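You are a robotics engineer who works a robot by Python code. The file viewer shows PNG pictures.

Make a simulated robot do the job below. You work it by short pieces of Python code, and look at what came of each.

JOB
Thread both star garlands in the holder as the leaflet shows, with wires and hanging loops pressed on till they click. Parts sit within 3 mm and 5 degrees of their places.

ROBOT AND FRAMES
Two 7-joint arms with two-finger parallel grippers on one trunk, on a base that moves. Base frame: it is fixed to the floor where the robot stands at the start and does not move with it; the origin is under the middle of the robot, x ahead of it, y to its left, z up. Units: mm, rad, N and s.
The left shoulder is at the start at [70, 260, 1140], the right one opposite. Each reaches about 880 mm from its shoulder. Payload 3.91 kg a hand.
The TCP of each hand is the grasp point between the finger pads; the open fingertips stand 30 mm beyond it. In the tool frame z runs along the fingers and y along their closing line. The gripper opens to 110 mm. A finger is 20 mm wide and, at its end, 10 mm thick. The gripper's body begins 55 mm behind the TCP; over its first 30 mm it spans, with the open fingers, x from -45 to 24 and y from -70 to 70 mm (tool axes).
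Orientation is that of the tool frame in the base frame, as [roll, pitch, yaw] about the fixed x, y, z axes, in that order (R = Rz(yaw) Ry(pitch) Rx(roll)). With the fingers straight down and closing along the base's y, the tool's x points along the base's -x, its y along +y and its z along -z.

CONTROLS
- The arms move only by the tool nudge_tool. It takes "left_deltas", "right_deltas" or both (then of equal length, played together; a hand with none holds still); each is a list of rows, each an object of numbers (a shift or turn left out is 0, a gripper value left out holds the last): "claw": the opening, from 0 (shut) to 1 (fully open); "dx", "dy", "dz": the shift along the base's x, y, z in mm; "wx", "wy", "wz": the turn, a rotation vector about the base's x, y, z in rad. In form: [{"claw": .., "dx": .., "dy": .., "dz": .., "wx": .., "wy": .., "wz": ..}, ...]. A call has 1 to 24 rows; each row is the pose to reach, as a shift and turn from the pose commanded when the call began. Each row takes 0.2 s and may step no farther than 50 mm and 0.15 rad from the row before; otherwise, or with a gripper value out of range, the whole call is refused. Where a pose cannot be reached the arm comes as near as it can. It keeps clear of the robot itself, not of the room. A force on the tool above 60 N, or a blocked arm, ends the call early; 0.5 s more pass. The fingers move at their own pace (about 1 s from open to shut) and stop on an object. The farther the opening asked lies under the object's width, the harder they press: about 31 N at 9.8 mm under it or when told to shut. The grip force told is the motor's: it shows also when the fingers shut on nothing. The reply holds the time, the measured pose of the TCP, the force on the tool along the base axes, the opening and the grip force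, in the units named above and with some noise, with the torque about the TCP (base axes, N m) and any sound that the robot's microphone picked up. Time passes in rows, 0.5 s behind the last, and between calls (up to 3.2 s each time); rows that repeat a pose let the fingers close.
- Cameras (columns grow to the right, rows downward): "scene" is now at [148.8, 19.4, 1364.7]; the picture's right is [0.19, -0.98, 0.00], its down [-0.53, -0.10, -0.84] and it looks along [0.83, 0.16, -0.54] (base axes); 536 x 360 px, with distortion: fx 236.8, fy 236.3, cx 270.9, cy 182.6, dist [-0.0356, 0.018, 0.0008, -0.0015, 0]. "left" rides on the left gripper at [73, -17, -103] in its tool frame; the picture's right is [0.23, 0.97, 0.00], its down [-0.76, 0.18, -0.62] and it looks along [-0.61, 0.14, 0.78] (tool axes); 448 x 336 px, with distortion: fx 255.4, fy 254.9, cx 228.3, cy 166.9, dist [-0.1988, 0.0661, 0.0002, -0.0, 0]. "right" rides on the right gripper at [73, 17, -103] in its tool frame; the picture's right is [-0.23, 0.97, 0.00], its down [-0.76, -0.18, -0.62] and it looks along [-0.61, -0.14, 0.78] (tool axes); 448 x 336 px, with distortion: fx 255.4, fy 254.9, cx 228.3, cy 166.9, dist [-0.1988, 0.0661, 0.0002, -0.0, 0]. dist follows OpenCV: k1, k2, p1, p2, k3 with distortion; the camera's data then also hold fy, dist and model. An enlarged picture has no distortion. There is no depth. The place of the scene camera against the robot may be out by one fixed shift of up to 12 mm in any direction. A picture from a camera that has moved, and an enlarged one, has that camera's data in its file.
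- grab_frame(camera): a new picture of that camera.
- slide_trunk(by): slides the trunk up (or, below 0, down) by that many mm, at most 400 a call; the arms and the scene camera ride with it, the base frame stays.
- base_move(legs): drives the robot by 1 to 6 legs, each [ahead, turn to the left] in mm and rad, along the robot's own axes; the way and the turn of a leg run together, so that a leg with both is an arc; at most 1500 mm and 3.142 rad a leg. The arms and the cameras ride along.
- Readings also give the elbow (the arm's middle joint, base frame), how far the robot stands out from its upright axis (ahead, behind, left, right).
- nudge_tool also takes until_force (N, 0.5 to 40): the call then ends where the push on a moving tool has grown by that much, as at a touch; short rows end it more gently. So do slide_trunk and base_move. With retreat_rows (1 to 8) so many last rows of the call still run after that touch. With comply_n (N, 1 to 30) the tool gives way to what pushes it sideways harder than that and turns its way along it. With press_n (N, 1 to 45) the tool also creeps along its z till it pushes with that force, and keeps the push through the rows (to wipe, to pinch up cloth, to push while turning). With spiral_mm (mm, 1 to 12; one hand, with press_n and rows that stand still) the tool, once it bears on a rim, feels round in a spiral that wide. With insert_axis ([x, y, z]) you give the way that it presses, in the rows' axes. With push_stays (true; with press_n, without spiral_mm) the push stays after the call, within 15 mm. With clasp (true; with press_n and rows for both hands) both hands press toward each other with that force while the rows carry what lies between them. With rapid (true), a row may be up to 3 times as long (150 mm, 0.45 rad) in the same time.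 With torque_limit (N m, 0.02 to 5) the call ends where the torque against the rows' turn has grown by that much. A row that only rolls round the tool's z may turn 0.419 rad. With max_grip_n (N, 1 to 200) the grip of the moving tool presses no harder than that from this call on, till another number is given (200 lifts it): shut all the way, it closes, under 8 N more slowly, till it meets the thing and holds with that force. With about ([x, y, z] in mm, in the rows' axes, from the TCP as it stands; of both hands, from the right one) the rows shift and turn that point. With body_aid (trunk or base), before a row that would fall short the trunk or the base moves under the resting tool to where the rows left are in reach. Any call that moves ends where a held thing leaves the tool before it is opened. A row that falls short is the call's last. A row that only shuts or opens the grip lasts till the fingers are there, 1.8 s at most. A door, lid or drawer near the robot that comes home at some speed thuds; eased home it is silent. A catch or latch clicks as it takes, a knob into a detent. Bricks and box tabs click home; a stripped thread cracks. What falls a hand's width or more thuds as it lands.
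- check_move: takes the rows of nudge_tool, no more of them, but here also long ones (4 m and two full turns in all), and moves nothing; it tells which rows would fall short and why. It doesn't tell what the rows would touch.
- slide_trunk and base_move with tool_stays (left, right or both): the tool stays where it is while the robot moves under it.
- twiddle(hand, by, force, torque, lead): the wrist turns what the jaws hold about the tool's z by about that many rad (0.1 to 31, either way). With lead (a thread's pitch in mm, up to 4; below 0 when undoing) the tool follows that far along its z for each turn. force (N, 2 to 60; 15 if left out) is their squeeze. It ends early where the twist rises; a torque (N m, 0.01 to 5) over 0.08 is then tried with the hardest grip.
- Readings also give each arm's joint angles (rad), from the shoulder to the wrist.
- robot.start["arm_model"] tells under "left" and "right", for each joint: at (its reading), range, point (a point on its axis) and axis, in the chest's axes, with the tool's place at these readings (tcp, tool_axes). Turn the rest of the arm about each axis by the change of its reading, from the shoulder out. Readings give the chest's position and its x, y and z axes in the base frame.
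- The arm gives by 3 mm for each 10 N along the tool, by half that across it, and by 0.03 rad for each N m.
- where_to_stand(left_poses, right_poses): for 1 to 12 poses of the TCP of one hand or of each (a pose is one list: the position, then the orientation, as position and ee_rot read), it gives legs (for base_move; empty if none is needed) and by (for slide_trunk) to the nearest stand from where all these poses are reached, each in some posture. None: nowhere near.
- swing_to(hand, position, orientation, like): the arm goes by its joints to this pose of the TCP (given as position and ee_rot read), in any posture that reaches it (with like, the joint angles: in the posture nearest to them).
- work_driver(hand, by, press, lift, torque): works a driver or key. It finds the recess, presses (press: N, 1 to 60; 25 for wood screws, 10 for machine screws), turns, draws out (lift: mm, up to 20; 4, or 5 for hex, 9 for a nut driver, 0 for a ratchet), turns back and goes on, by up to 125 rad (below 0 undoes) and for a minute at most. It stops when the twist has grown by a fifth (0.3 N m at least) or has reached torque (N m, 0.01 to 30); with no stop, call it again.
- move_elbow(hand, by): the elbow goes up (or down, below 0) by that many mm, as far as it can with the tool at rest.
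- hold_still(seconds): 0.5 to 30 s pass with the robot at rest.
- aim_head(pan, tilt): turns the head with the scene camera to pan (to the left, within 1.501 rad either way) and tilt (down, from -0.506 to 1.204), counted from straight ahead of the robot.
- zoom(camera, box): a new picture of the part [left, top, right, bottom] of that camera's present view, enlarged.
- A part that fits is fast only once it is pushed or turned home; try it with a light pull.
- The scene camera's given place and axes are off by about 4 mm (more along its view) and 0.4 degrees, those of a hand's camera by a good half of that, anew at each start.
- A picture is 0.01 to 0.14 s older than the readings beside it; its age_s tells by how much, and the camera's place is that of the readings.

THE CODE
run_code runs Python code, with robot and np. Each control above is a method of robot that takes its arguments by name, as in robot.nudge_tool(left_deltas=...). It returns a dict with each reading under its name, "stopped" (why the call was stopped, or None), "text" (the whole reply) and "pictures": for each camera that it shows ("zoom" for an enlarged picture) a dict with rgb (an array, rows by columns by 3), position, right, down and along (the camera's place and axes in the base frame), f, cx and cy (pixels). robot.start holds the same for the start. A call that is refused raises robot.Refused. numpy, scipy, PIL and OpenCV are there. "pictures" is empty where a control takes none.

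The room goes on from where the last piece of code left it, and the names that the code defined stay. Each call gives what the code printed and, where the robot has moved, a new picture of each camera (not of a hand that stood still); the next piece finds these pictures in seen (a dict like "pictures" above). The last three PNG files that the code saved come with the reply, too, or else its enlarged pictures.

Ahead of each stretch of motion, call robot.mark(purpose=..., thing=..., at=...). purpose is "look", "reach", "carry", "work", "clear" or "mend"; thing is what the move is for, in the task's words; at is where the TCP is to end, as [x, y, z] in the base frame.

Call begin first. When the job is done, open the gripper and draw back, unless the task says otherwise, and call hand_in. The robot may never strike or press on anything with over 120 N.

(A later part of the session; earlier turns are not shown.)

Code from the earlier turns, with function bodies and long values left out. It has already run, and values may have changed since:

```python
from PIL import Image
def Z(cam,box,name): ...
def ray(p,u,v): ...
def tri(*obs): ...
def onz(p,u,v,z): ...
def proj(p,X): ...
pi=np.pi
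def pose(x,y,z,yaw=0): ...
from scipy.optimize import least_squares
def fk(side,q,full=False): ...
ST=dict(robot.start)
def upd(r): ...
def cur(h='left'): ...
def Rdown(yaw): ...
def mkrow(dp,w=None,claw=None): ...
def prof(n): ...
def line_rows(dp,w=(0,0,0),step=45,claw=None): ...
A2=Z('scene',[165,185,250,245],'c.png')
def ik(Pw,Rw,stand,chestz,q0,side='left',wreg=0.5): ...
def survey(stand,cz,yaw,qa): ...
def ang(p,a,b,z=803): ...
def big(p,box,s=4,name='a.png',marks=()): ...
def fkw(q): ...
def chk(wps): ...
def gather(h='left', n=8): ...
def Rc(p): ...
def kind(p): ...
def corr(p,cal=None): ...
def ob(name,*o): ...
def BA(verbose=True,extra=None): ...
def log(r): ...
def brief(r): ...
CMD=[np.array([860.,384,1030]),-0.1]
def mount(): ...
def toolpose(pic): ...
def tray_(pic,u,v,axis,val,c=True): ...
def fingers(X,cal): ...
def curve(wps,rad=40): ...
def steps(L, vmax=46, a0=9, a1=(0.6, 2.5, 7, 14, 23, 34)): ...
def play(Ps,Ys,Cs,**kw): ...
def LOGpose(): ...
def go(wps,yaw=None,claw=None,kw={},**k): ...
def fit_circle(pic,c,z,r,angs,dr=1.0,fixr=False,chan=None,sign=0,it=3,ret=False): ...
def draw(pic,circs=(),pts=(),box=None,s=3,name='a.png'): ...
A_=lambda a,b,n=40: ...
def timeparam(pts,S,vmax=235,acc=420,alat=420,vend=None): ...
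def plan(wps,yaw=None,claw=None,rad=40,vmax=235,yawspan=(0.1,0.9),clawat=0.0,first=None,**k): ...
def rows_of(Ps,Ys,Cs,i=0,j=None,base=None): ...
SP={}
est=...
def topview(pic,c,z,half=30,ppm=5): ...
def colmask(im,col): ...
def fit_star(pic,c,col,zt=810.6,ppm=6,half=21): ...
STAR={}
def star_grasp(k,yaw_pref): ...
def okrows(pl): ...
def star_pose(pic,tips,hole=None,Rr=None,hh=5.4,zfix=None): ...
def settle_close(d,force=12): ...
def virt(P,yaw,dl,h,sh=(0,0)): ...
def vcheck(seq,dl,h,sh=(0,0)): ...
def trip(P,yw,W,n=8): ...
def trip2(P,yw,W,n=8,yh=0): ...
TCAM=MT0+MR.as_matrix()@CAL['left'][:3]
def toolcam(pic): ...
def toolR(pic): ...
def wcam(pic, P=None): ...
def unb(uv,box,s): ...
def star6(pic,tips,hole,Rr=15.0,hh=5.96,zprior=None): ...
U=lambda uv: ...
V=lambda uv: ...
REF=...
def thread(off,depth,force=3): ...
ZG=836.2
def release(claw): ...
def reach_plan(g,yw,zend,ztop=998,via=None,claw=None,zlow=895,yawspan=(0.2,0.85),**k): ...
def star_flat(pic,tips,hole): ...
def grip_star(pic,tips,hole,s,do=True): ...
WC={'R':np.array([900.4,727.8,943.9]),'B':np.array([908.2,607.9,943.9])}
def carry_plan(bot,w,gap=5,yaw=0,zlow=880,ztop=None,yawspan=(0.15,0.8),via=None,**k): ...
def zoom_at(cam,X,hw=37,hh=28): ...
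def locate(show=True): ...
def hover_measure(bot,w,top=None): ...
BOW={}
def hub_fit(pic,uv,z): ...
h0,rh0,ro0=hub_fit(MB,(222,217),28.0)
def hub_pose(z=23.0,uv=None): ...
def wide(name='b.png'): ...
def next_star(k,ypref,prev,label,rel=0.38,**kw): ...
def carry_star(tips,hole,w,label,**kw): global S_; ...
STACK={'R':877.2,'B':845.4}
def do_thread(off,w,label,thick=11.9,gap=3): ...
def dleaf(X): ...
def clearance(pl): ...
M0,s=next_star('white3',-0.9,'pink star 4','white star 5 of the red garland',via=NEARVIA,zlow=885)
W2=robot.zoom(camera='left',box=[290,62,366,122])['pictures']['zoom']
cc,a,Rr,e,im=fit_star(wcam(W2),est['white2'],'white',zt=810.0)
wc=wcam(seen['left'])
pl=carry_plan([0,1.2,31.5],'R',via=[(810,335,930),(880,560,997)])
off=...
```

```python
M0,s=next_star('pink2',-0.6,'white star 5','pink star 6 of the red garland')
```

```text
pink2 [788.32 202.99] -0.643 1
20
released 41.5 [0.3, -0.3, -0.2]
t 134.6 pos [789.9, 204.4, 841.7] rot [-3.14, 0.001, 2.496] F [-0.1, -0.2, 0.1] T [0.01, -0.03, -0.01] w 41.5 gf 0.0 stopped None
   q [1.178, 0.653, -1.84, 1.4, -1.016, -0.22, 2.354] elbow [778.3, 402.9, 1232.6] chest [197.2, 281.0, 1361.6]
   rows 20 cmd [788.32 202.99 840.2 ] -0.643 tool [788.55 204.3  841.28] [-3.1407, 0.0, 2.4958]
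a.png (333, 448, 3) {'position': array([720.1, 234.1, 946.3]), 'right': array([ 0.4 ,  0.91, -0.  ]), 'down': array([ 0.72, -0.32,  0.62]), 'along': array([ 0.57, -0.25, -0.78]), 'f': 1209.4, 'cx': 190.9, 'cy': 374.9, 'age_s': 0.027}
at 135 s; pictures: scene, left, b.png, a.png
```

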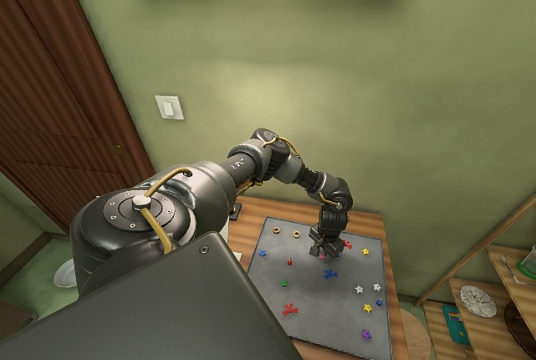

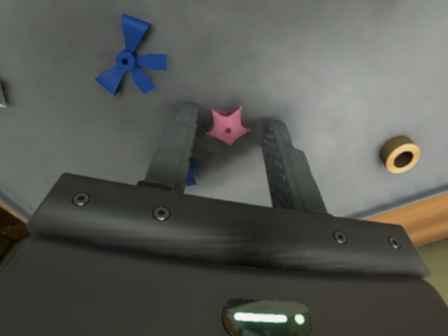

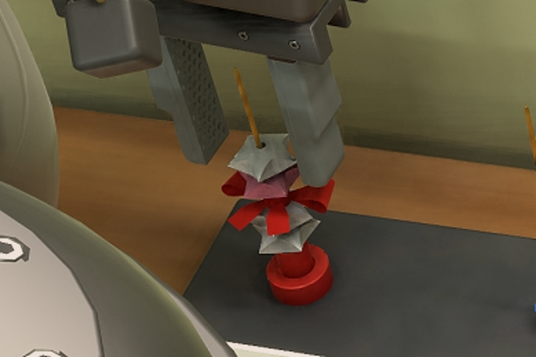

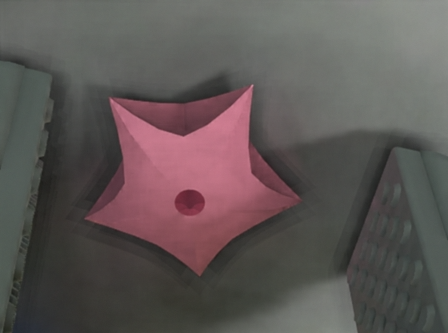

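```python
r=grip_star(M0,[(109,96),(253,83),(303,201),(201,277),(84,219)],(189.5,202.5),s)
M2=Z('left',[200,102,260,156],'a.png')
```

```text
star in tool [-0.15 -2.38 30.17] hh 5.94 turn off deg -0.3 err 0.97
shift [-0.47 -0.87 -4.47]
t 136.7 pos [788.0, 203.4, 835.1] rot [-3.141, -0.003, 2.494] F [0.2, 0.6, 0.8] T [0.02, -0.01, -0.05] w 25.5 gf 10.2 stopped None
   q [1.169, 0.644, -1.84, 1.382, -1.009, -0.218, 2.347] elbow [771.0, 397.1, 1229.1] chest [197.3, 281.2, 1361.7]
   tool [787.95 203.33 834.19]
a.png (333, 448, 3) {'position': array([719.7, 233.2, 939.3]), 'right': array([ 0.41,  0.91, -0.  ]), 'down': array([ 0.72, -0.32,  0.62]), 'along': array([ 0.57, -0.25, -0.78]), 'f': 1540.4, 'cx': 213.4, 'cy': 398.7, 'age_s': 0.027}
at 137 s; pictures: scene, left, a.png
```

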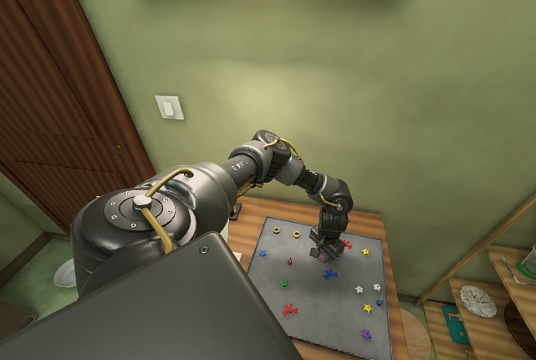

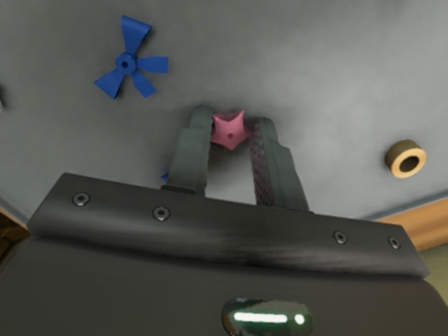

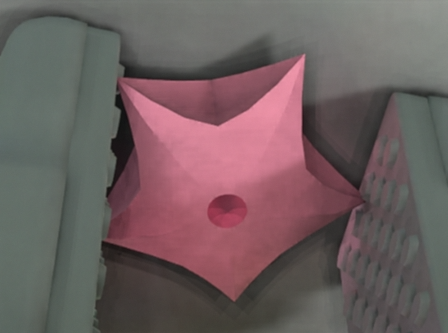

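```python
WC['R'][:2]=[900.8,727.4]
off=carry_star([(116,77),(305,53),(368,203),(234,302)],(227,210.5),'R','pink star 6 onto the red wire')
```

```text
{'c': array([-0.61, -1.33, 25.56]), 'tilt': array([ 4.05, -0.87]), 'top': array([-0.52, -0.91, 19.62]), 'bot': array([-0.7 , -1.75, 31.51]), 'err': np.float64(1.4303746183614976)}
18
t 140.5 pos [899.5, 729.9, 980.9] rot [3.14, -0.002, -3.139] F [0.6, -0.2, -0.1] T [0.04, -0.01, 0.01] w 25.5 gf 10.3 stopped None
   q [1.199, 1.573, -1.77, 1.065, -1.059, 0.265, 1.838] elbow [685.2, 703.9, 1348.1] chest [197.5, 280.1, 1362.3]
   rows 18 cmd [900.1  729.15 980.41] 0.0 tool [900.04 728.6  980.17] [3.14, -0.0012, -3.14]
   rings n 35 48 shift [0.37 0.94 1.22] [0.51 0.95 1.22] unscaled [0.72 1.03 0.  ] [0.91 0.48 0.  ]
   tip minus hole [-0.06  0.9  -4.48]
   hole now [-0.   -0.02  0.  ] 1.866
at 141 s; pictures: scene, left, a.png
```

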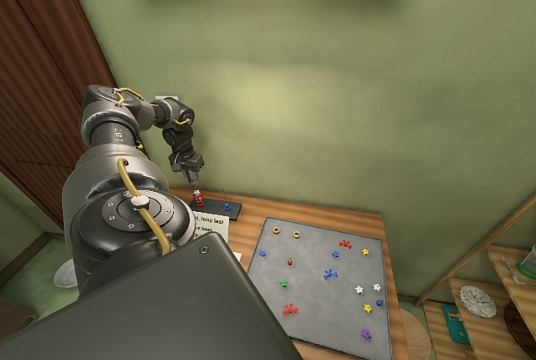

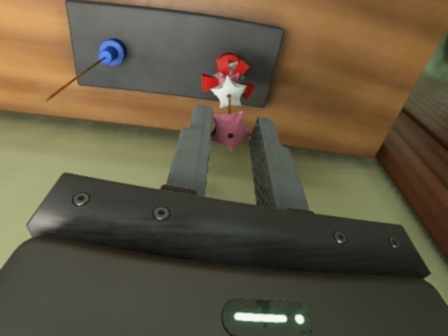

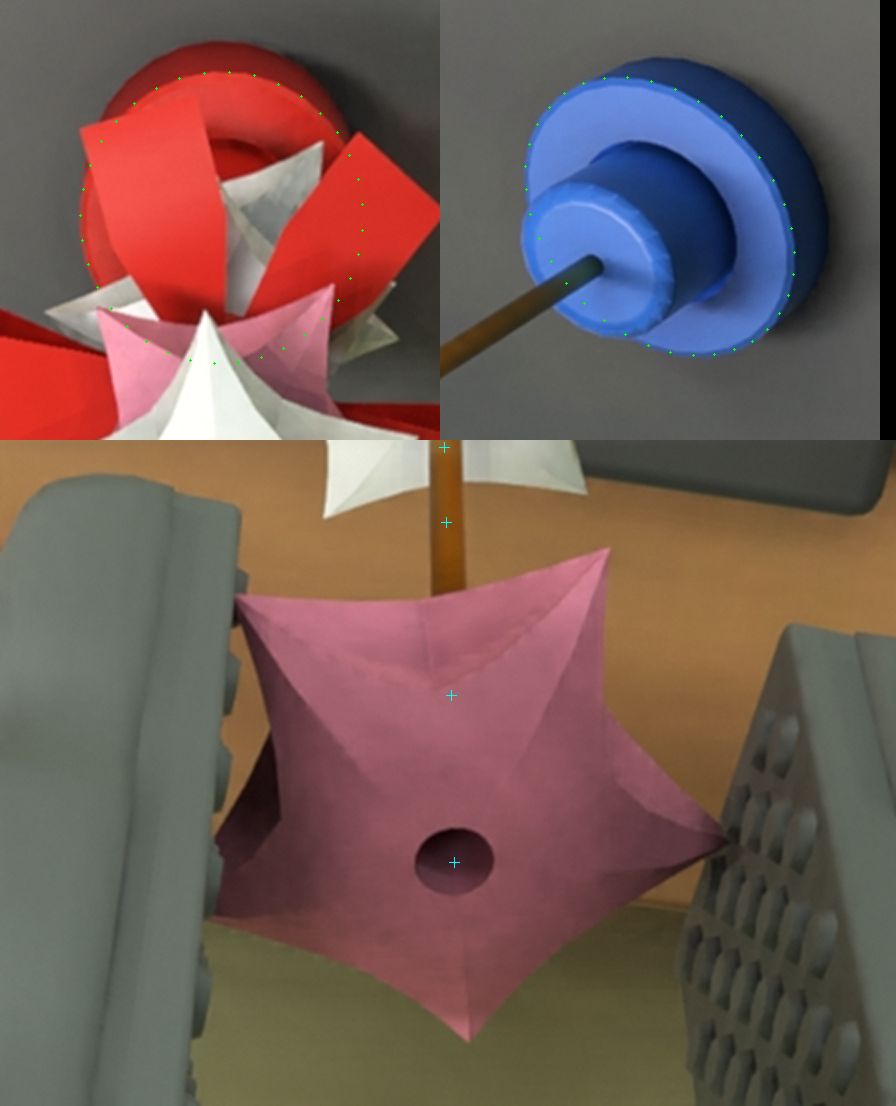

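```python
r=do_thread(off-[0,0.25,0],'R','thread pink star 6 on the red wire',gap=3.5)
```

```text
t 143.7 pos [900.3, 730.4, 936.9] rot [3.14, -0.002, -3.139] F [-0.2, -1.1, 0.4] T [-0.01, -0.01, -0.02] w 25.5 gf 10.4 stopped None
   q [1.073, 1.501, -1.841, 1.011, -0.873, 0.346, 1.918] elbow [693.2, 689.1, 1329.0] chest [198.0, 279.9, 1362.3]
   cmd [900.05 729.8  936.73]
a.png (333, 448, 3) {'position': array([ 828. ,  713.5, 1041.1]), 'right': array([-0.23,  0.97,  0.  ]), 'down': array([0.76, 0.18, 0.62]), 'along': array([ 0.61,  0.14, -0.78]), 'f': 915.6, 'cx': 208.1, 'cy': 303.2, 'age_s': 0.02}
at 144 s; pictures: scene, left, a.png
```

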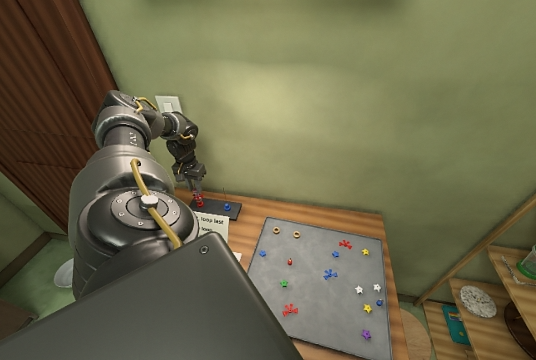

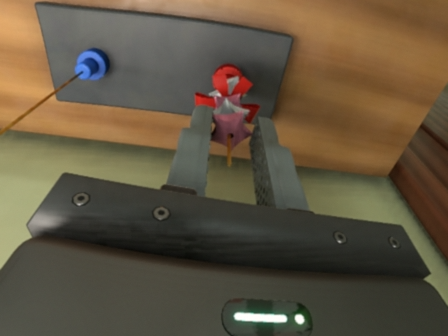

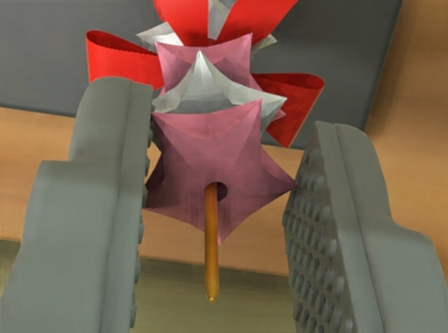

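```python
def next_bow(k,yw,prev,label,rel=0.38,**kw):
    g=BOW[k][0]
    pl=reach_plan(g,yw,ZG+4,claw=0.56,**kw);print(len(pl[0]),clearance(pl))
    if not(okrows(pl)): return None
    robot.mark(purpose='clear',thing=prev,at=[float(x) for x in CMD[0]])
    r=release(rel);print('released',r['left_grip_width'],r['left_wrist_force'])
    p_=zoom_at('scene',(CMD[0][0],CMD[0][1],890),24,18);Image.fromarray(p_['rgb']).save('b.png')
    robot.mark(purpose='reach',thing=label,at=[float(g[0]),float(g[1]),ZG])
    r=play(*pl)
    return Z('left',[170,75,295,168],'a.png')
M0=next_bow('rbow3',-0.13,'pink star 6','red bow 7 of the red garland')
```

```text
21 (np.float64(87.0), array([884., 489., 984.]), array([  80.,  -19., -113.,   30.]))
released 41.3 [0.0, 0.3, -0.1]
t 148.7 pos [860.0, 122.6, 841.7] rot [3.14, -0.003, 3.012] F [0.7, 0.2, 1.2] T [0.01, 0.01, 0.01] w 61.3 gf 0.0 stopped None
   q [1.173, 0.346, -1.74, 0.696, -1.093, -0.012, 2.527] elbow [736.6, 289.5, 1214.7] chest [197.6, 279.6, 1362.8]
   rows 21 cmd [858.93 122.04 840.2 ] -0.13 tool [859.61 122.71 841.76] [3.1406, -0.0032, 3.0149]
a.png (333, 448, 3) {'position': array([785.7, 114.4, 946.9]), 'right': array([-0.1 ,  0.99,  0.  ]), 'down': array([0.78, 0.08, 0.62]), 'along': array([ 0.62,  0.06, -0.78]), 'f': 875.4, 'cx': 208.5, 'cy': 328.7, 'age_s': 0.043}
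at 149 s; pictures: scene, left, b.png, a.png
```

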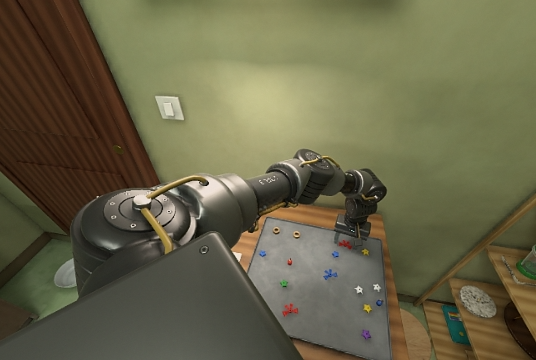

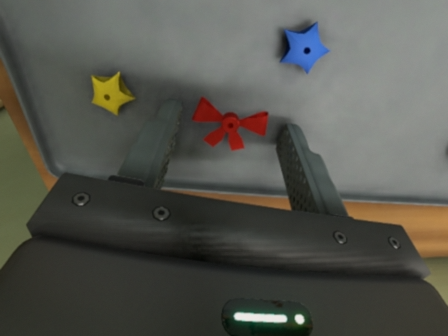

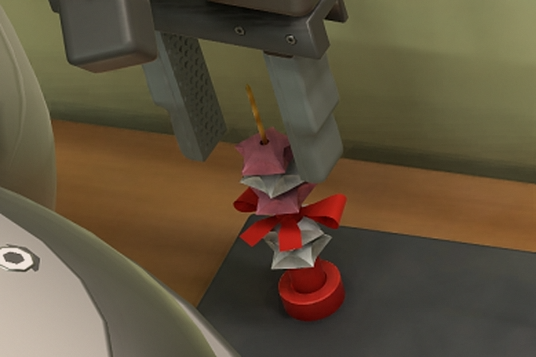

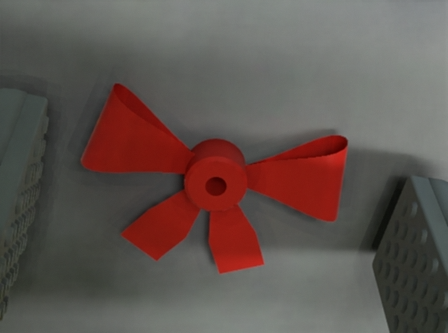

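```python
def grip_bow(M0,uv,corners):
    MB=robot.zoom(camera='left',box=[205,102,255,140])['pictures']['zoom'];tb=toolcam(MB)
    h=onz(toolcam(M0),*uv,28.5);h,rh,ro=hub_fit(MB,proj(tb,h),28.5);h,rh,ro=hub_fit(MB,proj(tb,h),28.5)
    z1=TCAM[2]+(28.5-TCAM[2])*rh0/rh;z2=TCAM[2]+(28.5-TCAM[2])*ro0/ro;z=0.3*z1+0.4*z2+0.3*(ST['left_position'][2]-812.4)
    h=onz(tb,*proj(tb,h),z);cs=np.array([onz(toolcam(M0),*c,z+4) for c in corners]);dd=cs[1]-cs[0]
    print('hub',h,z1,z2,'corners',cs.round(1).tolist(),'turn deg',np.degrees(np.arctan2(dd[0],dd[1])))
    d=toolR(M0).apply([h[0],h[1],0]);d[2]=-np.clip(z-23.8,2,6);print(d)
    r=settle_close(d)
    pic,uv,z1,z2=hub_pose(23.6);z=np.clip(0.4*z1+0.4*z2+0.2*23.6,22,26);top=onz(toolcam(pic),*uv,z);print('top',top)
    draw(toolcam(pic),[(top,1.88),(top+[0,0,.5],ro0)],s=1,name='b.png');return top,wide('a.png')
top,M2=grip_bow(M0,(215.5,186),[(81,165),(348,141)][:1]+[(335,222)])
```

```text
hub [ 0.82 -1.17 29.1 ] 29.074665259502055 28.973285430820184 corners [[-2.5, -24.7, 33.1], [-3.8, 22.6, 33.1]] turn deg -1.557157253143202
[-0.96 -1.05 -5.3 ]
t 150.6 pos [857.8, 121.2, 835.9] rot [3.14, -0.003, 3.012] F [-0.2, 0.6, -0.3] T [0.04, -0.02, 0.0] w 46.4 gf 11.9 stopped None
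   q [1.164, 0.328, -1.745, 0.661, -1.084, -0.003, 2.515] elbow [734.9, 285.8, 1213.1] chest [197.5, 279.7, 1362.8]
   tool [858.78 122.21 836.44]
   hub [-6.57 -0.83 23.6 ] r 1.315 6.466 z by hole 78.91 by rim 3.08
top [-8.08 -0.47 26.  ]
a.png (333, 448, 3) {'position': array([784.9, 113.9, 941.6]), 'right': array([-0.1 ,  0.99,  0.  ]), 'down': array([0.78, 0.08, 0.62]), 'along': array([ 0.62,  0.06, -0.78]), 'f': 1052.8, 'cx': 205.7, 'cy': 348.7, 'age_s': 0.027}
at 151 s; pictures: scene, left, b.png, a.png
```

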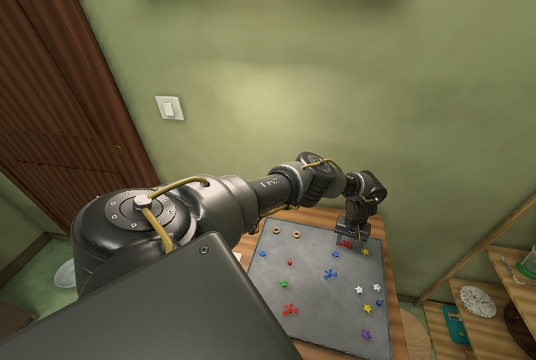

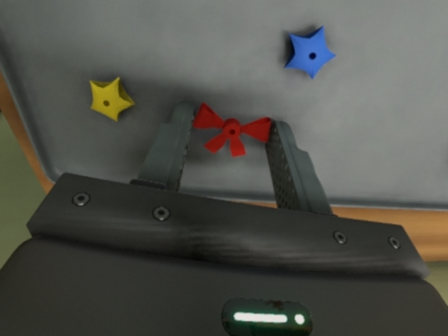

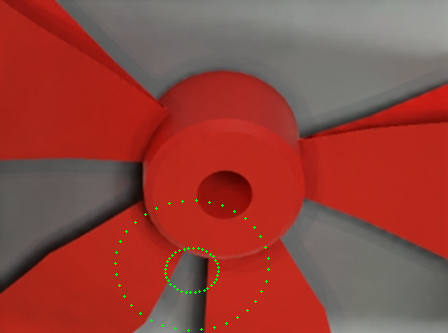

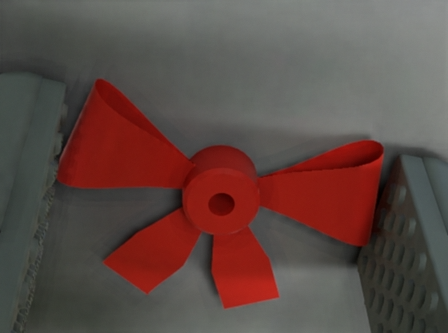

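```python
def bow_top(uv):
    pic,uv,z1,z2=hub_pose(23.6,uv);z=np.clip(0.4*z1+0.4*z2+0.2*23.6,22,26);top=onz(toolcam(pic),*uv,z);print('top',top);return top,uv,abs(z1-z2)<1.5
def carry_bow(uv,w,label,**kw):
    top,uv,ok=bow_top(uv);bot=top+[0,0,8]
    pl=carry_plan(bot,w,**kw);print(len(pl[0]),clearance(pl))
    if not(ok and okrows(pl)): return None
    robot.mark(purpose='carry',thing=label,at=[float(x) for x in pl[0][-1]])
    r=play(*pl);off,O0=hover_measure(bot,w,top);wide('b.png');bow_top(uv);return off
off=carry_bow((224,194),'R','red bow 7 onto the red wire')
```

```text
hub [-0.17 -0.04 23.6 ] r 1.88 5.451 z by hole 23.6 by rim 23.23
top [-0.09 -0.06 23.45]
19 (np.float64(86.9), array([884., 480., 981.]), array([  80.,  -19., -113.,   30.]))
t 154.8 pos [899.9, 727.9, 980.7] rot [-3.138, 0.004, 3.141] F [1.3, -0.2, 0.6] T [-0.01, -0.03, 0.02] w 46.4 gf 11.3 stopped None
   q [1.108, 1.571, -1.677, 1.063, -1.059, 0.267, 1.834] elbow [684.1, 702.3, 1347.9] chest [197.8, 280.7, 1363.3]
   rows 19 cmd [900.71 727.46 980.35] 0.0 tool [899.58 728.77 980.53] [-3.1378, 0.0005, 3.1392]
   rings n 36 49 shift [-0.47 -0.31  0.  ] [-0.35 -0.3   0.  ] unscaled [-0.47 -0.31  0.  ] [-0.35 -0.31  0.  ]
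   tip minus hole [-0.73  0.13 -5.55]
b.png (333, 448, 3) {'position': array([ 826.9,  711.9, 1085.5]), 'right': array([-0.23,  0.97, -0.  ]), 'down': array([0.76, 0.18, 0.62]), 'along': array([ 0.61,  0.14, -0.78]), 'f': 1052.8, 'cx': 205.7, 'cy': 348.7, 'age_s': 0.027}
   hub [-0.12 -0.05 23.6 ] r 1.88 5.449 z by hole 23.66 by rim 23.27
top [-0.06 -0.07 23.49]
at 155 s; pictures: scene, left, a.png, b.png
```

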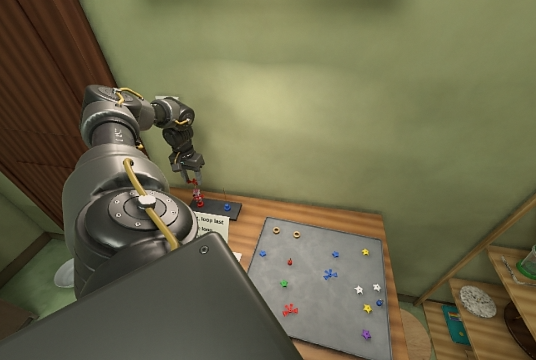

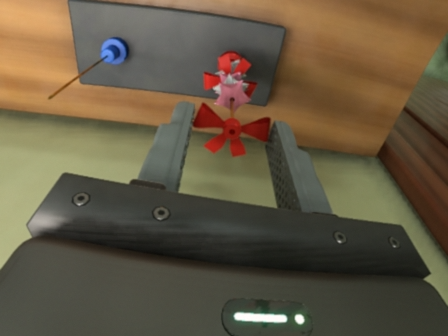

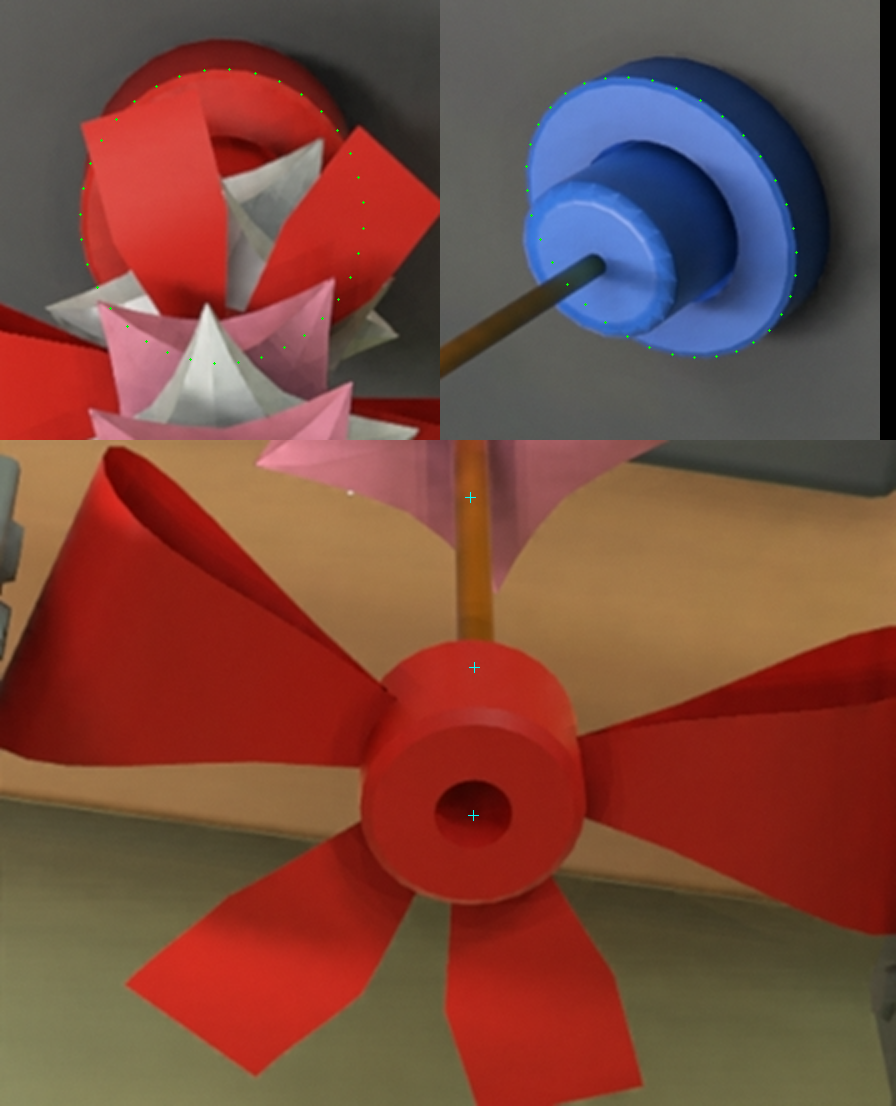

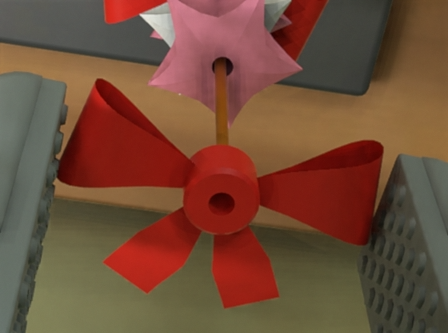

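```python
def z_on_wire(pic,uv,xy):
    o,d=ray(pic,*uv);t=((np.array(xy[:2])-o[:2])@d[:2])/(d[:2]@d[:2]);return o+d*t
pw=robot.zoom(camera='left',box=[180,85,285,163])['pictures']['zoom']
print('stack top',z_on_wire(wcam(pw),(222,66),REF['tipR']+[-0.6,-0.3,0]),STACK)
r=do_thread(off,'R','thread red bow 7 on the red wire',thick=8)
```

```text
stack top [899.04 728.25 912.32] {'R': 912.9, 'B': 845.4}
t 157.5 pos [899.1, 728.4, 947.0] rot [-3.138, 0.004, 3.139] F [-0.6, 1.1, -0.5] T [0.03, -0.02, 0.0] w 46.4 gf 11.6 stopped None
   q [1.021, 1.524, -1.731, 1.033, -0.92, 0.321, 1.892] elbow [689.7, 693.6, 1335.3] chest [198.2, 280.7, 1363.4]
   cmd [899.98 727.59 947.  ]
a.png (333, 448, 3) {'position': array([ 826.7,  711.6, 1051.2]), 'right': array([-0.23,  0.97, -0.  ]), 'down': array([0.76, 0.18, 0.62]), 'along': array([ 0.61,  0.14, -0.78]), 'f': 915.6, 'cx': 208.1, 'cy': 303.2, 'age_s': 0.043}
at 157 s; pictures: scene, left, a.png
```

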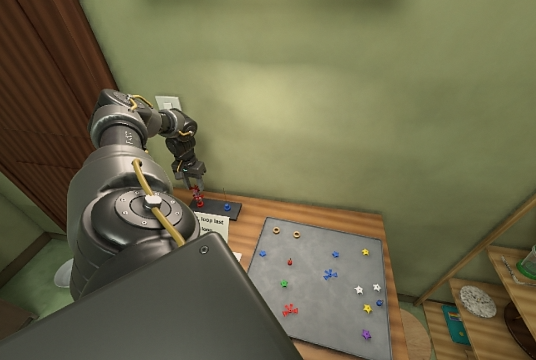

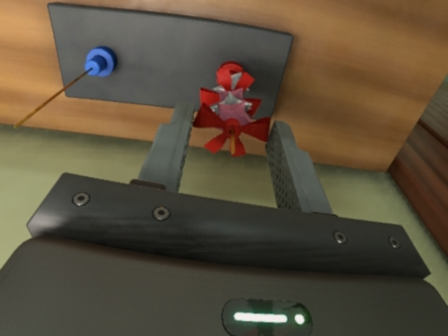

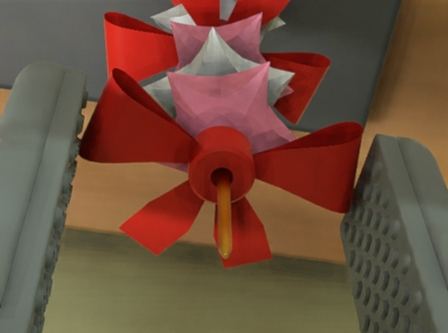

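```python
M0,s=next_star('white5',-0.73,'red bow 7','white star 8 of the red garland',rel=0.54)
```

```text
white5 [697.13  74.27] -0.731 -1
23
released 59.7 [-0.1, 0.2, -0.1]
t 163.0 pos [697.0, 75.3, 841.1] rot [-3.14, -0.003, 2.409] F [-0.1, 0.2, -0.5] T [-0.01, 0.0, 0.01] w 41.9 gf 0.1 stopped None
   q [1.166, 0.314, -1.791, 1.279, -1.127, -0.265, 2.489] elbow [733.0, 282.4, 1210.5] chest [197.2, 280.0, 1362.2]
   rows 23 cmd [697.13  74.27 840.2 ] -0.731 tool [697.66  75.61 841.9 ] [-3.1406, -0.0047, 2.4093]
a.png (333, 448, 3) {'position': array([632.5, 110.9, 947.2]), 'right': array([ 0.48,  0.88, -0.  ]), 'down': array([ 0.69, -0.38,  0.62]), 'along': array([ 0.54, -0.3 , -0.79]), 'f': 1209.4, 'cx': 190.9, 'cy': 374.9, 'age_s': 0.043}
at 163 s; pictures: scene, left, b.png, a.png
```

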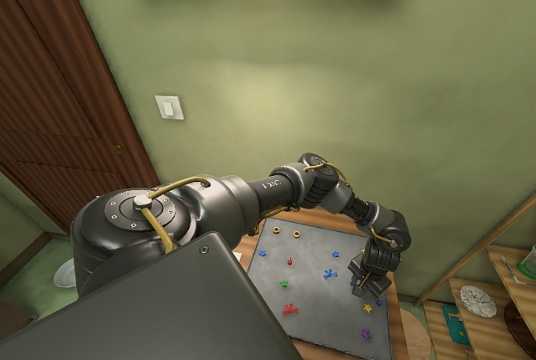

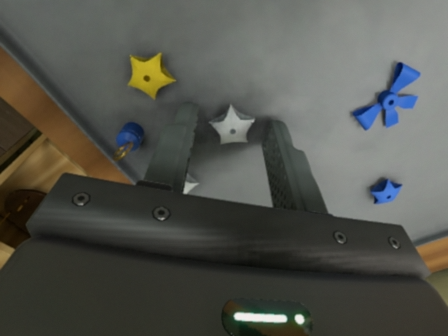

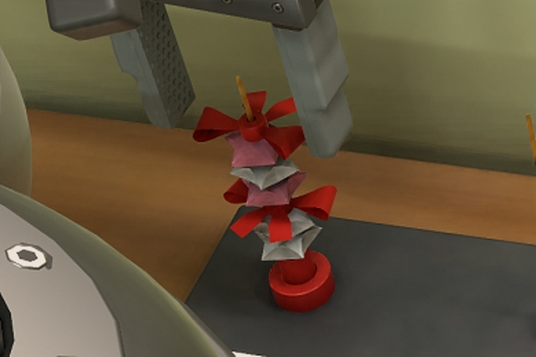

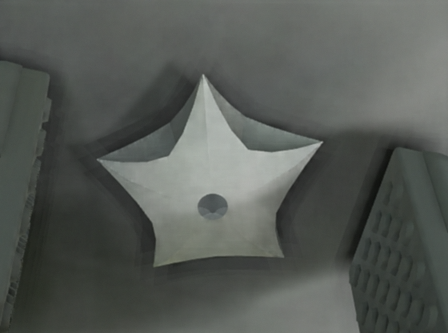

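```python
BL0=wcam(robot.zoom(camera='left',box=[92,112,166,168])['pictures']['zoom']);Image.fromarray(BL0['rgb']).save('b.png')
r=grip_star(M0,[(203,72),(324,141),(284,258),(153,267),(96,159)],(212,207),s)
M2=Z('left',[200,102,260,156],'a.png')
```

```text
star in tool [-0.04  0.45 30.03] hh 5.99 turn off deg 0.3 err 0.74
shift [-0.61 -0.74 -4.33]
t 165.1 pos [696.9, 74.9, 837.1] rot [-3.14, -0.003, 2.409] F [0.2, -1.4, 0.5] T [0.04, 0.01, -0.02] w 25.7 gf 9.4 stopped None
   q [1.157, 0.307, -1.792, 1.262, -1.119, -0.265, 2.48] elbow [730.0, 280.3, 1208.3] chest [197.3, 280.0, 1362.2]
   tool [696.46  73.21 836.78]
a.png (333, 448, 3) {'position': array([631.4, 108.6, 942.1]), 'right': array([ 0.48,  0.88, -0.  ]), 'down': array([ 0.69, -0.38,  0.62]), 'along': array([ 0.54, -0.3 , -0.79]), 'f': 1540.4, 'cx': 213.4, 'cy': 398.7, 'age_s': 0.026}
at 165 s; pictures: scene, left, b.png, a.png
```

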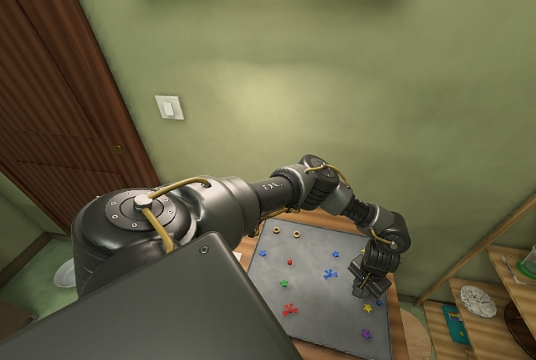

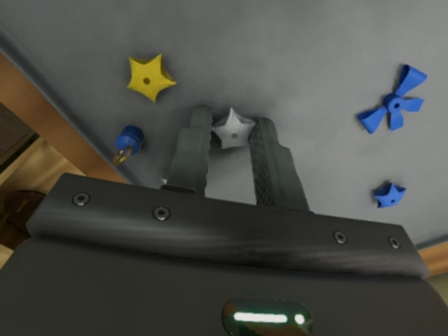

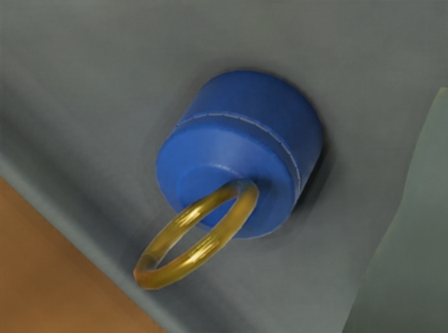

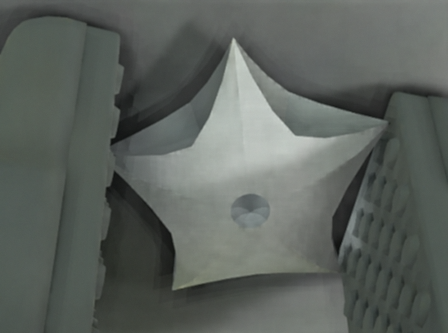

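```python
WC['R'][:2]=[900.5,727.6]
off=carry_star([(234,37),(389,123),(340,273),(173,291)],(250,211),'R','white star 8 onto the red wire')
```

```text
{'c': array([-0.79,  1.22, 26.54]), 'tilt': array([ 1.74, -1.44]), 'top': array([-0.64,  1.4 , 20.59]), 'bot': array([-0.94,  1.04, 32.5 ]), 'err': np.float64(1.8866053624198855)}
21
t 169.8 pos [899.6, 727.7, 981.4] rot [3.142, 0.002, 3.141] F [1.1, 0.4, 0.8] T [-0.01, -0.01, -0.02] w 25.7 gf 9.7 stopped None
   q [1.117, 1.574, -1.684, 1.072, -1.059, 0.26, 1.841] elbow [684.0, 701.6, 1348.6] chest [197.2, 280.7, 1363.6]
   rows 21 cmd [899.56 726.56 981.4 ] 0.0 tool [900.67 726.58 981.83] [3.1413, 0.0011, 3.1386]
   rings n 36 50 shift [0.28 0.6  0.3 ] [0.13 0.59 0.3 ] unscaled [0.37 0.62 0.  ] [0.23 0.47 0.  ]
   tip minus hole [-0.56  0.01 -4.9 ]
   hole now [ 0.06 -0.03  0.  ] 1.875
at 170 s; pictures: scene, left, a.png
```

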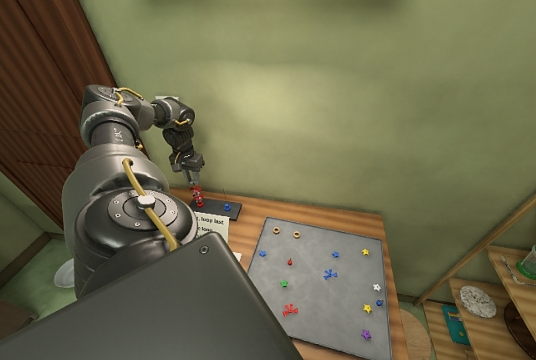

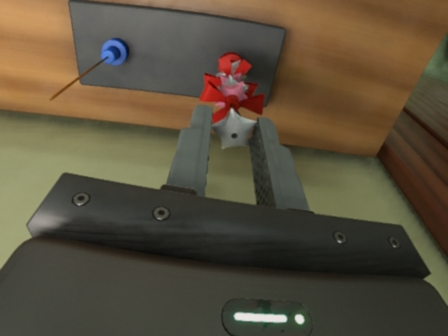

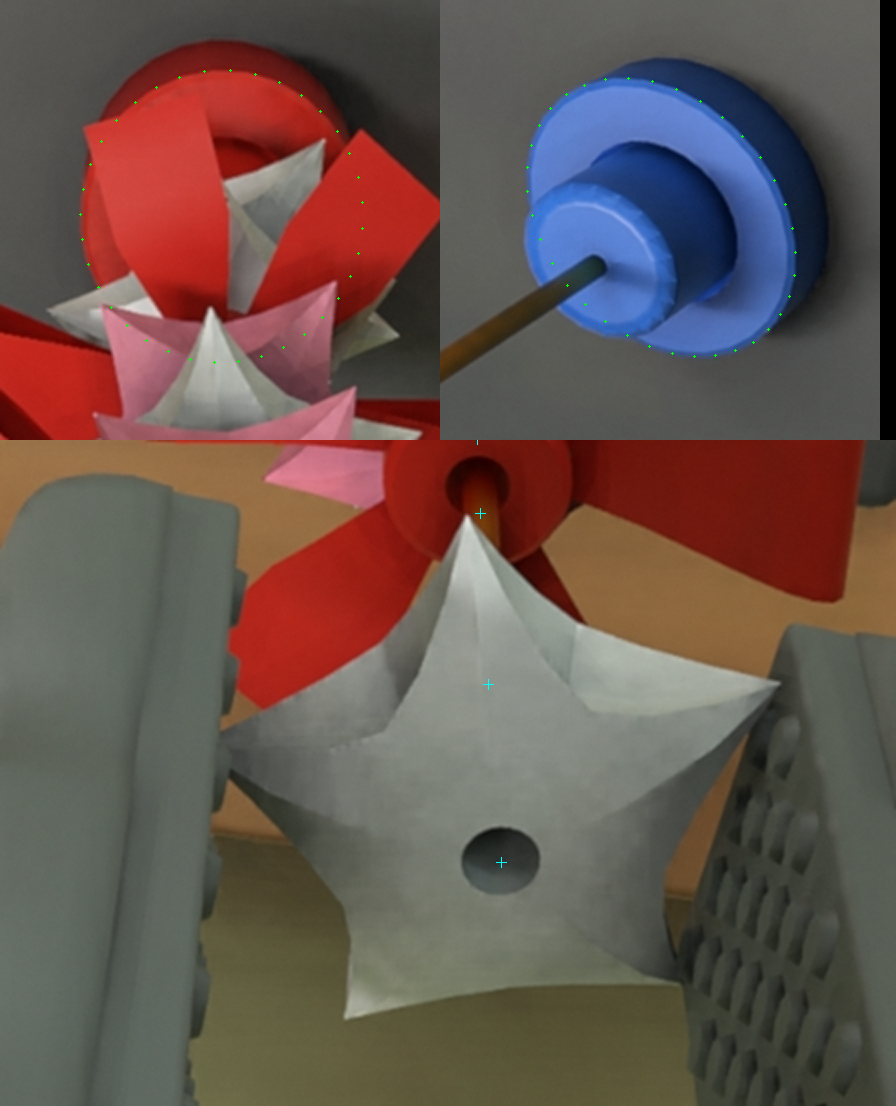

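```python
r=do_thread(off+[0.1,0,0],'R','thread white star 8 on the red wire',gap=2.5)
RL0=zoom_at('scene',(737,309,818),9,6);BL1=zoom_at('scene',(672,16,818),9,6)
Image.fromarray(np.hstack([RL0['rgb'],BL1['rgb']])).save('b.png');print(RL0['f'],BL1['f'])
```

```text
t 172.2 pos [900.4, 727.6, 955.7] rot [3.142, 0.002, 3.141] F [-0.9, 0.4, 0.0] T [-0.01, -0.02, 0.01] w 25.7 gf 10.3 stopped None
   q [1.054, 1.538, -1.728, 1.049, -0.956, 0.3, 1.883] elbow [688.2, 696.7, 1341.0] chest [197.5, 280.6, 1363.6]
   cmd [899.1  726.57 956.2 ]
a.png (333, 448, 3) {'position': array([ 827.1,  709.2, 1061.2]), 'right': array([-0.23,  0.97, -0.  ]), 'down': array([0.76, 0.18, 0.62]), 'along': array([ 0.61,  0.14, -0.78]), 'f': 915.6, 'cx': 208.1, 'cy': 303.2, 'age_s': 0.023}
3599.4 3599.4
at 172 s; pictures: scene, left, a.png, b.png
```

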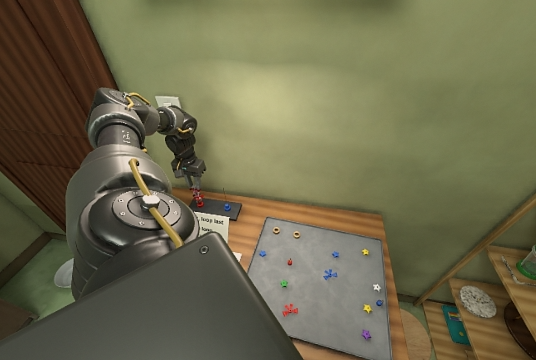

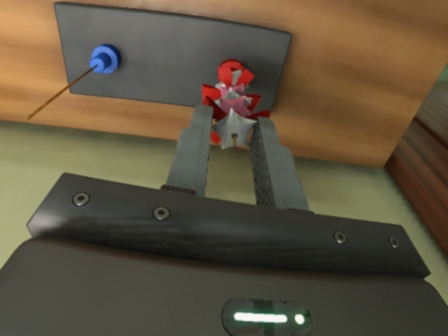

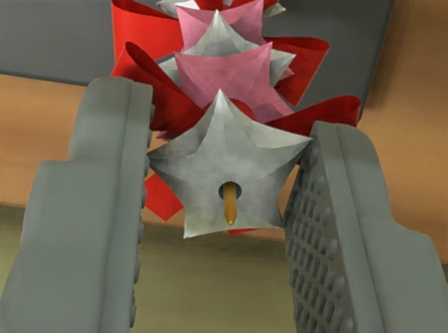

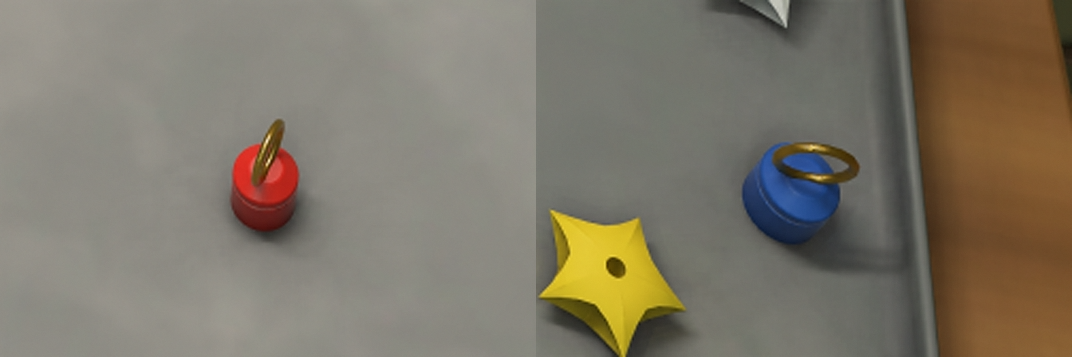

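```python
c=corr(RL0);rb=fit_circle(c,onz(c,264,202,805),805,7.6,A_(115,255),dr=1.0,it=4);print('red bottom',rb)
for z in (816,818,820): print(z,fit_circle(c,onz(c,266,172,z),z,7.6,A_(-80,80),dr=1.0,it=4))
c1=corr(BL1);bb=fit_circle(c1,onz(c1,783-536,210,805),805,7.6,A_(70,215),dr=1.2,it=4);print('blue bottom',bb)
az=np.degrees(np.arctan2(*(BL0['position'][:2]-bb[0][:2])[::-1]));bb2=fit_circle(BL0,bb[0],805,7.6,A_(az-75,az+75),dr=1.5,it=5);print('blue bottom hand',bb2)
# ring: fit a vertical circle (centre height, radius, plane angle) to centre-line points
def ring_fit(obs,c0,a0):
    def f(x):
        t=np.linspace(0,2*pi,360);X=np.c_[c0[0]+x[1]*np.cos(t)*np.cos(x[2]),c0[1]+x[1]*np.cos(t)*np.sin(x[2]),x[0]+x[1]*np.sin(t)];res=[]
        for p_,pts,off_ in obs:
            uv=proj(p_,X+off_);res+=[np.linalg.norm(uv-q,axis=1).min()*np.linalg.norm(X[0]-p_['position'])/p_['f'] for q in pts]
        return res
    s=least_squares(f,[827,6.5,a0],diff_step=1e-3,x_scale=[1,1,.1]);return s.x,np.abs(s.fun).max()
print('blue ring',ring_fit([(BL0,[(144,273),(170,232),(205,207),(240,188),(245,205),(215,240),(180,268)],bb2[0]-bb[0]),(c1,[(778-536,160),(812-536,148),(845-536,156),(854-536,168),(825-536,180),(795-536,174)],np.zeros(3))],bb[0],-1.3))
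cr=corr(SP['rloop']);Image.fromarray(SP['rloop']['rgb']).save('b.png')
draw(BL0,[bb2[:2],(bb2[0]+[0,0,10],bb2[1]),(bb2[0]+[0,0,14],bb2[1])],s=2,name='c.png');
print('red ring',ring_fit([(c,[(259,178),(261,155),(270,133),(279,123),(279,140),(272,162)],np.zeros(3)),(corr(A2),[(356,170),(350,180),(363,177),(356,189)],onz(corr(A2),359.5,209,805)-rb[0])],rb[0],-0.05))
```

```text
red bottom (array([738.44, 309.08, 805.  ]), np.float64(7.44325307598808), 0.032948233762165824)
816 (array([739.16, 309.16, 816.  ]), np.float64(7.4548947217990404), 0.03400631583410885)
818 (array([738.08, 309.05, 818.  ]), np.float64(7.433071120457527), 0.03758670728651614)
820 (array([737.  , 308.95, 820.  ]), np.float64(7.416288673829288), 0.038020071481187134)
blue bottom (array([671.74,  15.11, 805.  ]), np.float64(7.4875757392829705), 0.03521091731420167)
blue bottom hand (array([671.65,  15.83, 805.  ]), np.float64(7.763203037740192), 0.0672218617768956)
blue ring (array([826.51,   6.91,  -1.55]), np.float64(0.5344919290608339))
red ring (array([827.12,   6.8 ,  -0.3 ]), np.float64(0.6680313718158055))
at 172 s; pictures: b.png, c.png
```

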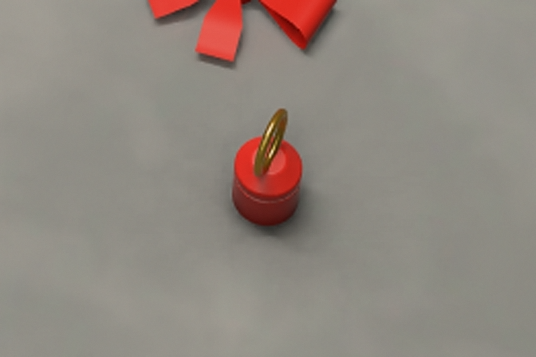

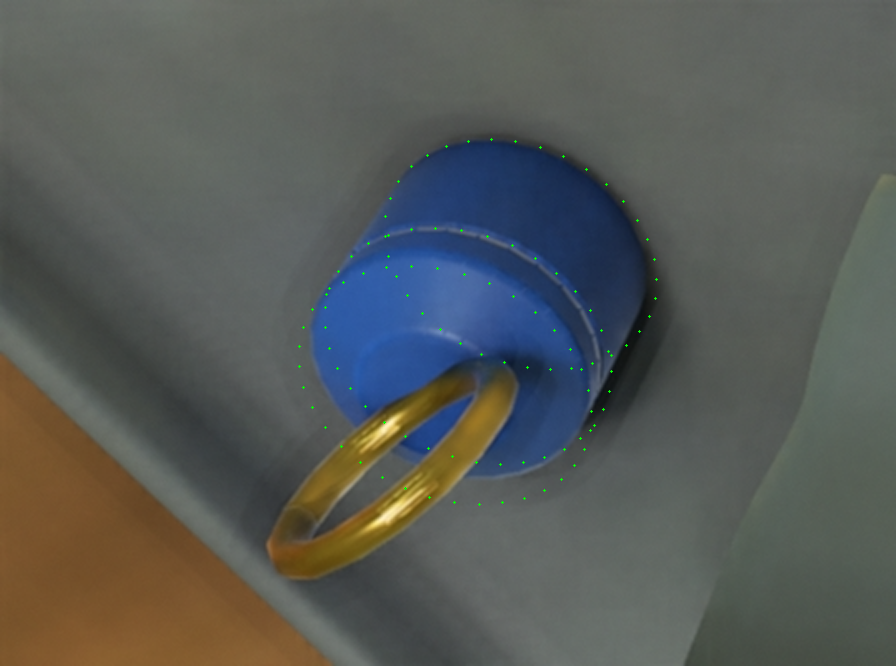

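```python
g=np.array([738.3,309.1]);yw=-1.28
pl=reach_plan(g,yw,842,claw=0.28,via=[(880,550,998)],zlow=900);print(len(pl[0]),clearance(pl))
if okrows(pl) and len(pl[0])<=24:
    robot.mark(purpose='clear',thing='white star 8',at=[float(x) for x in CMD[0]])
    r=release(0.37);print('released',r['left_grip_width'],r['left_wrist_force'])
    p_=zoom_at('scene',(CMD[0][0],CMD[0][1],890),24,18);Image.fromarray(p_['rgb']).save('b.png')
    T8=robot.zoom(camera='left',box=[200,102,270,166])['pictures']['zoom'];T8=wcam(T8);Image.fromarray(T8['rgb']).save('c.png')
    robot.mark(purpose='reach',thing='red loop',at=[float(g[0]),float(g[1]),838])
    r=play(*pl)
    M0=Z('left',[200,100,268,170],'a.png')
```

```text
18 (np.float64(18.0), array([809., 429., 949.]), array([  80.,  -19., -113.,   30.]))
released 40.4 [-0.2, 0.5, 0.1]
t 177.1 pos [738.2, 309.6, 841.8] rot [-3.14, 0.001, 1.861] F [0.0, -0.3, -0.4] T [-0.02, 0.01, 0.01] w 31.7 gf 0.0 stopped None
   q [1.009, 0.927, -1.717, 1.747, -1.014, -0.422, 1.717] elbow [763.1, 511.6, 1227.7] chest [196.5, 280.5, 1366.6]
   rows 18 cmd [738.3 309.1 842. ] -1.28 tool [739.07 309.61 842.6 ] [-3.1406, 0.0014, 1.86]
a.png (333, 448, 3) {'position': array([701.7, 374.3, 947.5]), 'right': array([ 0.87,  0.5 , -0.  ]), 'down': array([ 0.39, -0.68,  0.62]), 'along': array([ 0.31, -0.54, -0.78]), 'f': 1189.8, 'cx': 196.6, 'cy': 318.3, 'age_s': 0.043}
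at 177 s; pictures: scene, left, b.png, c.png, a.png
```

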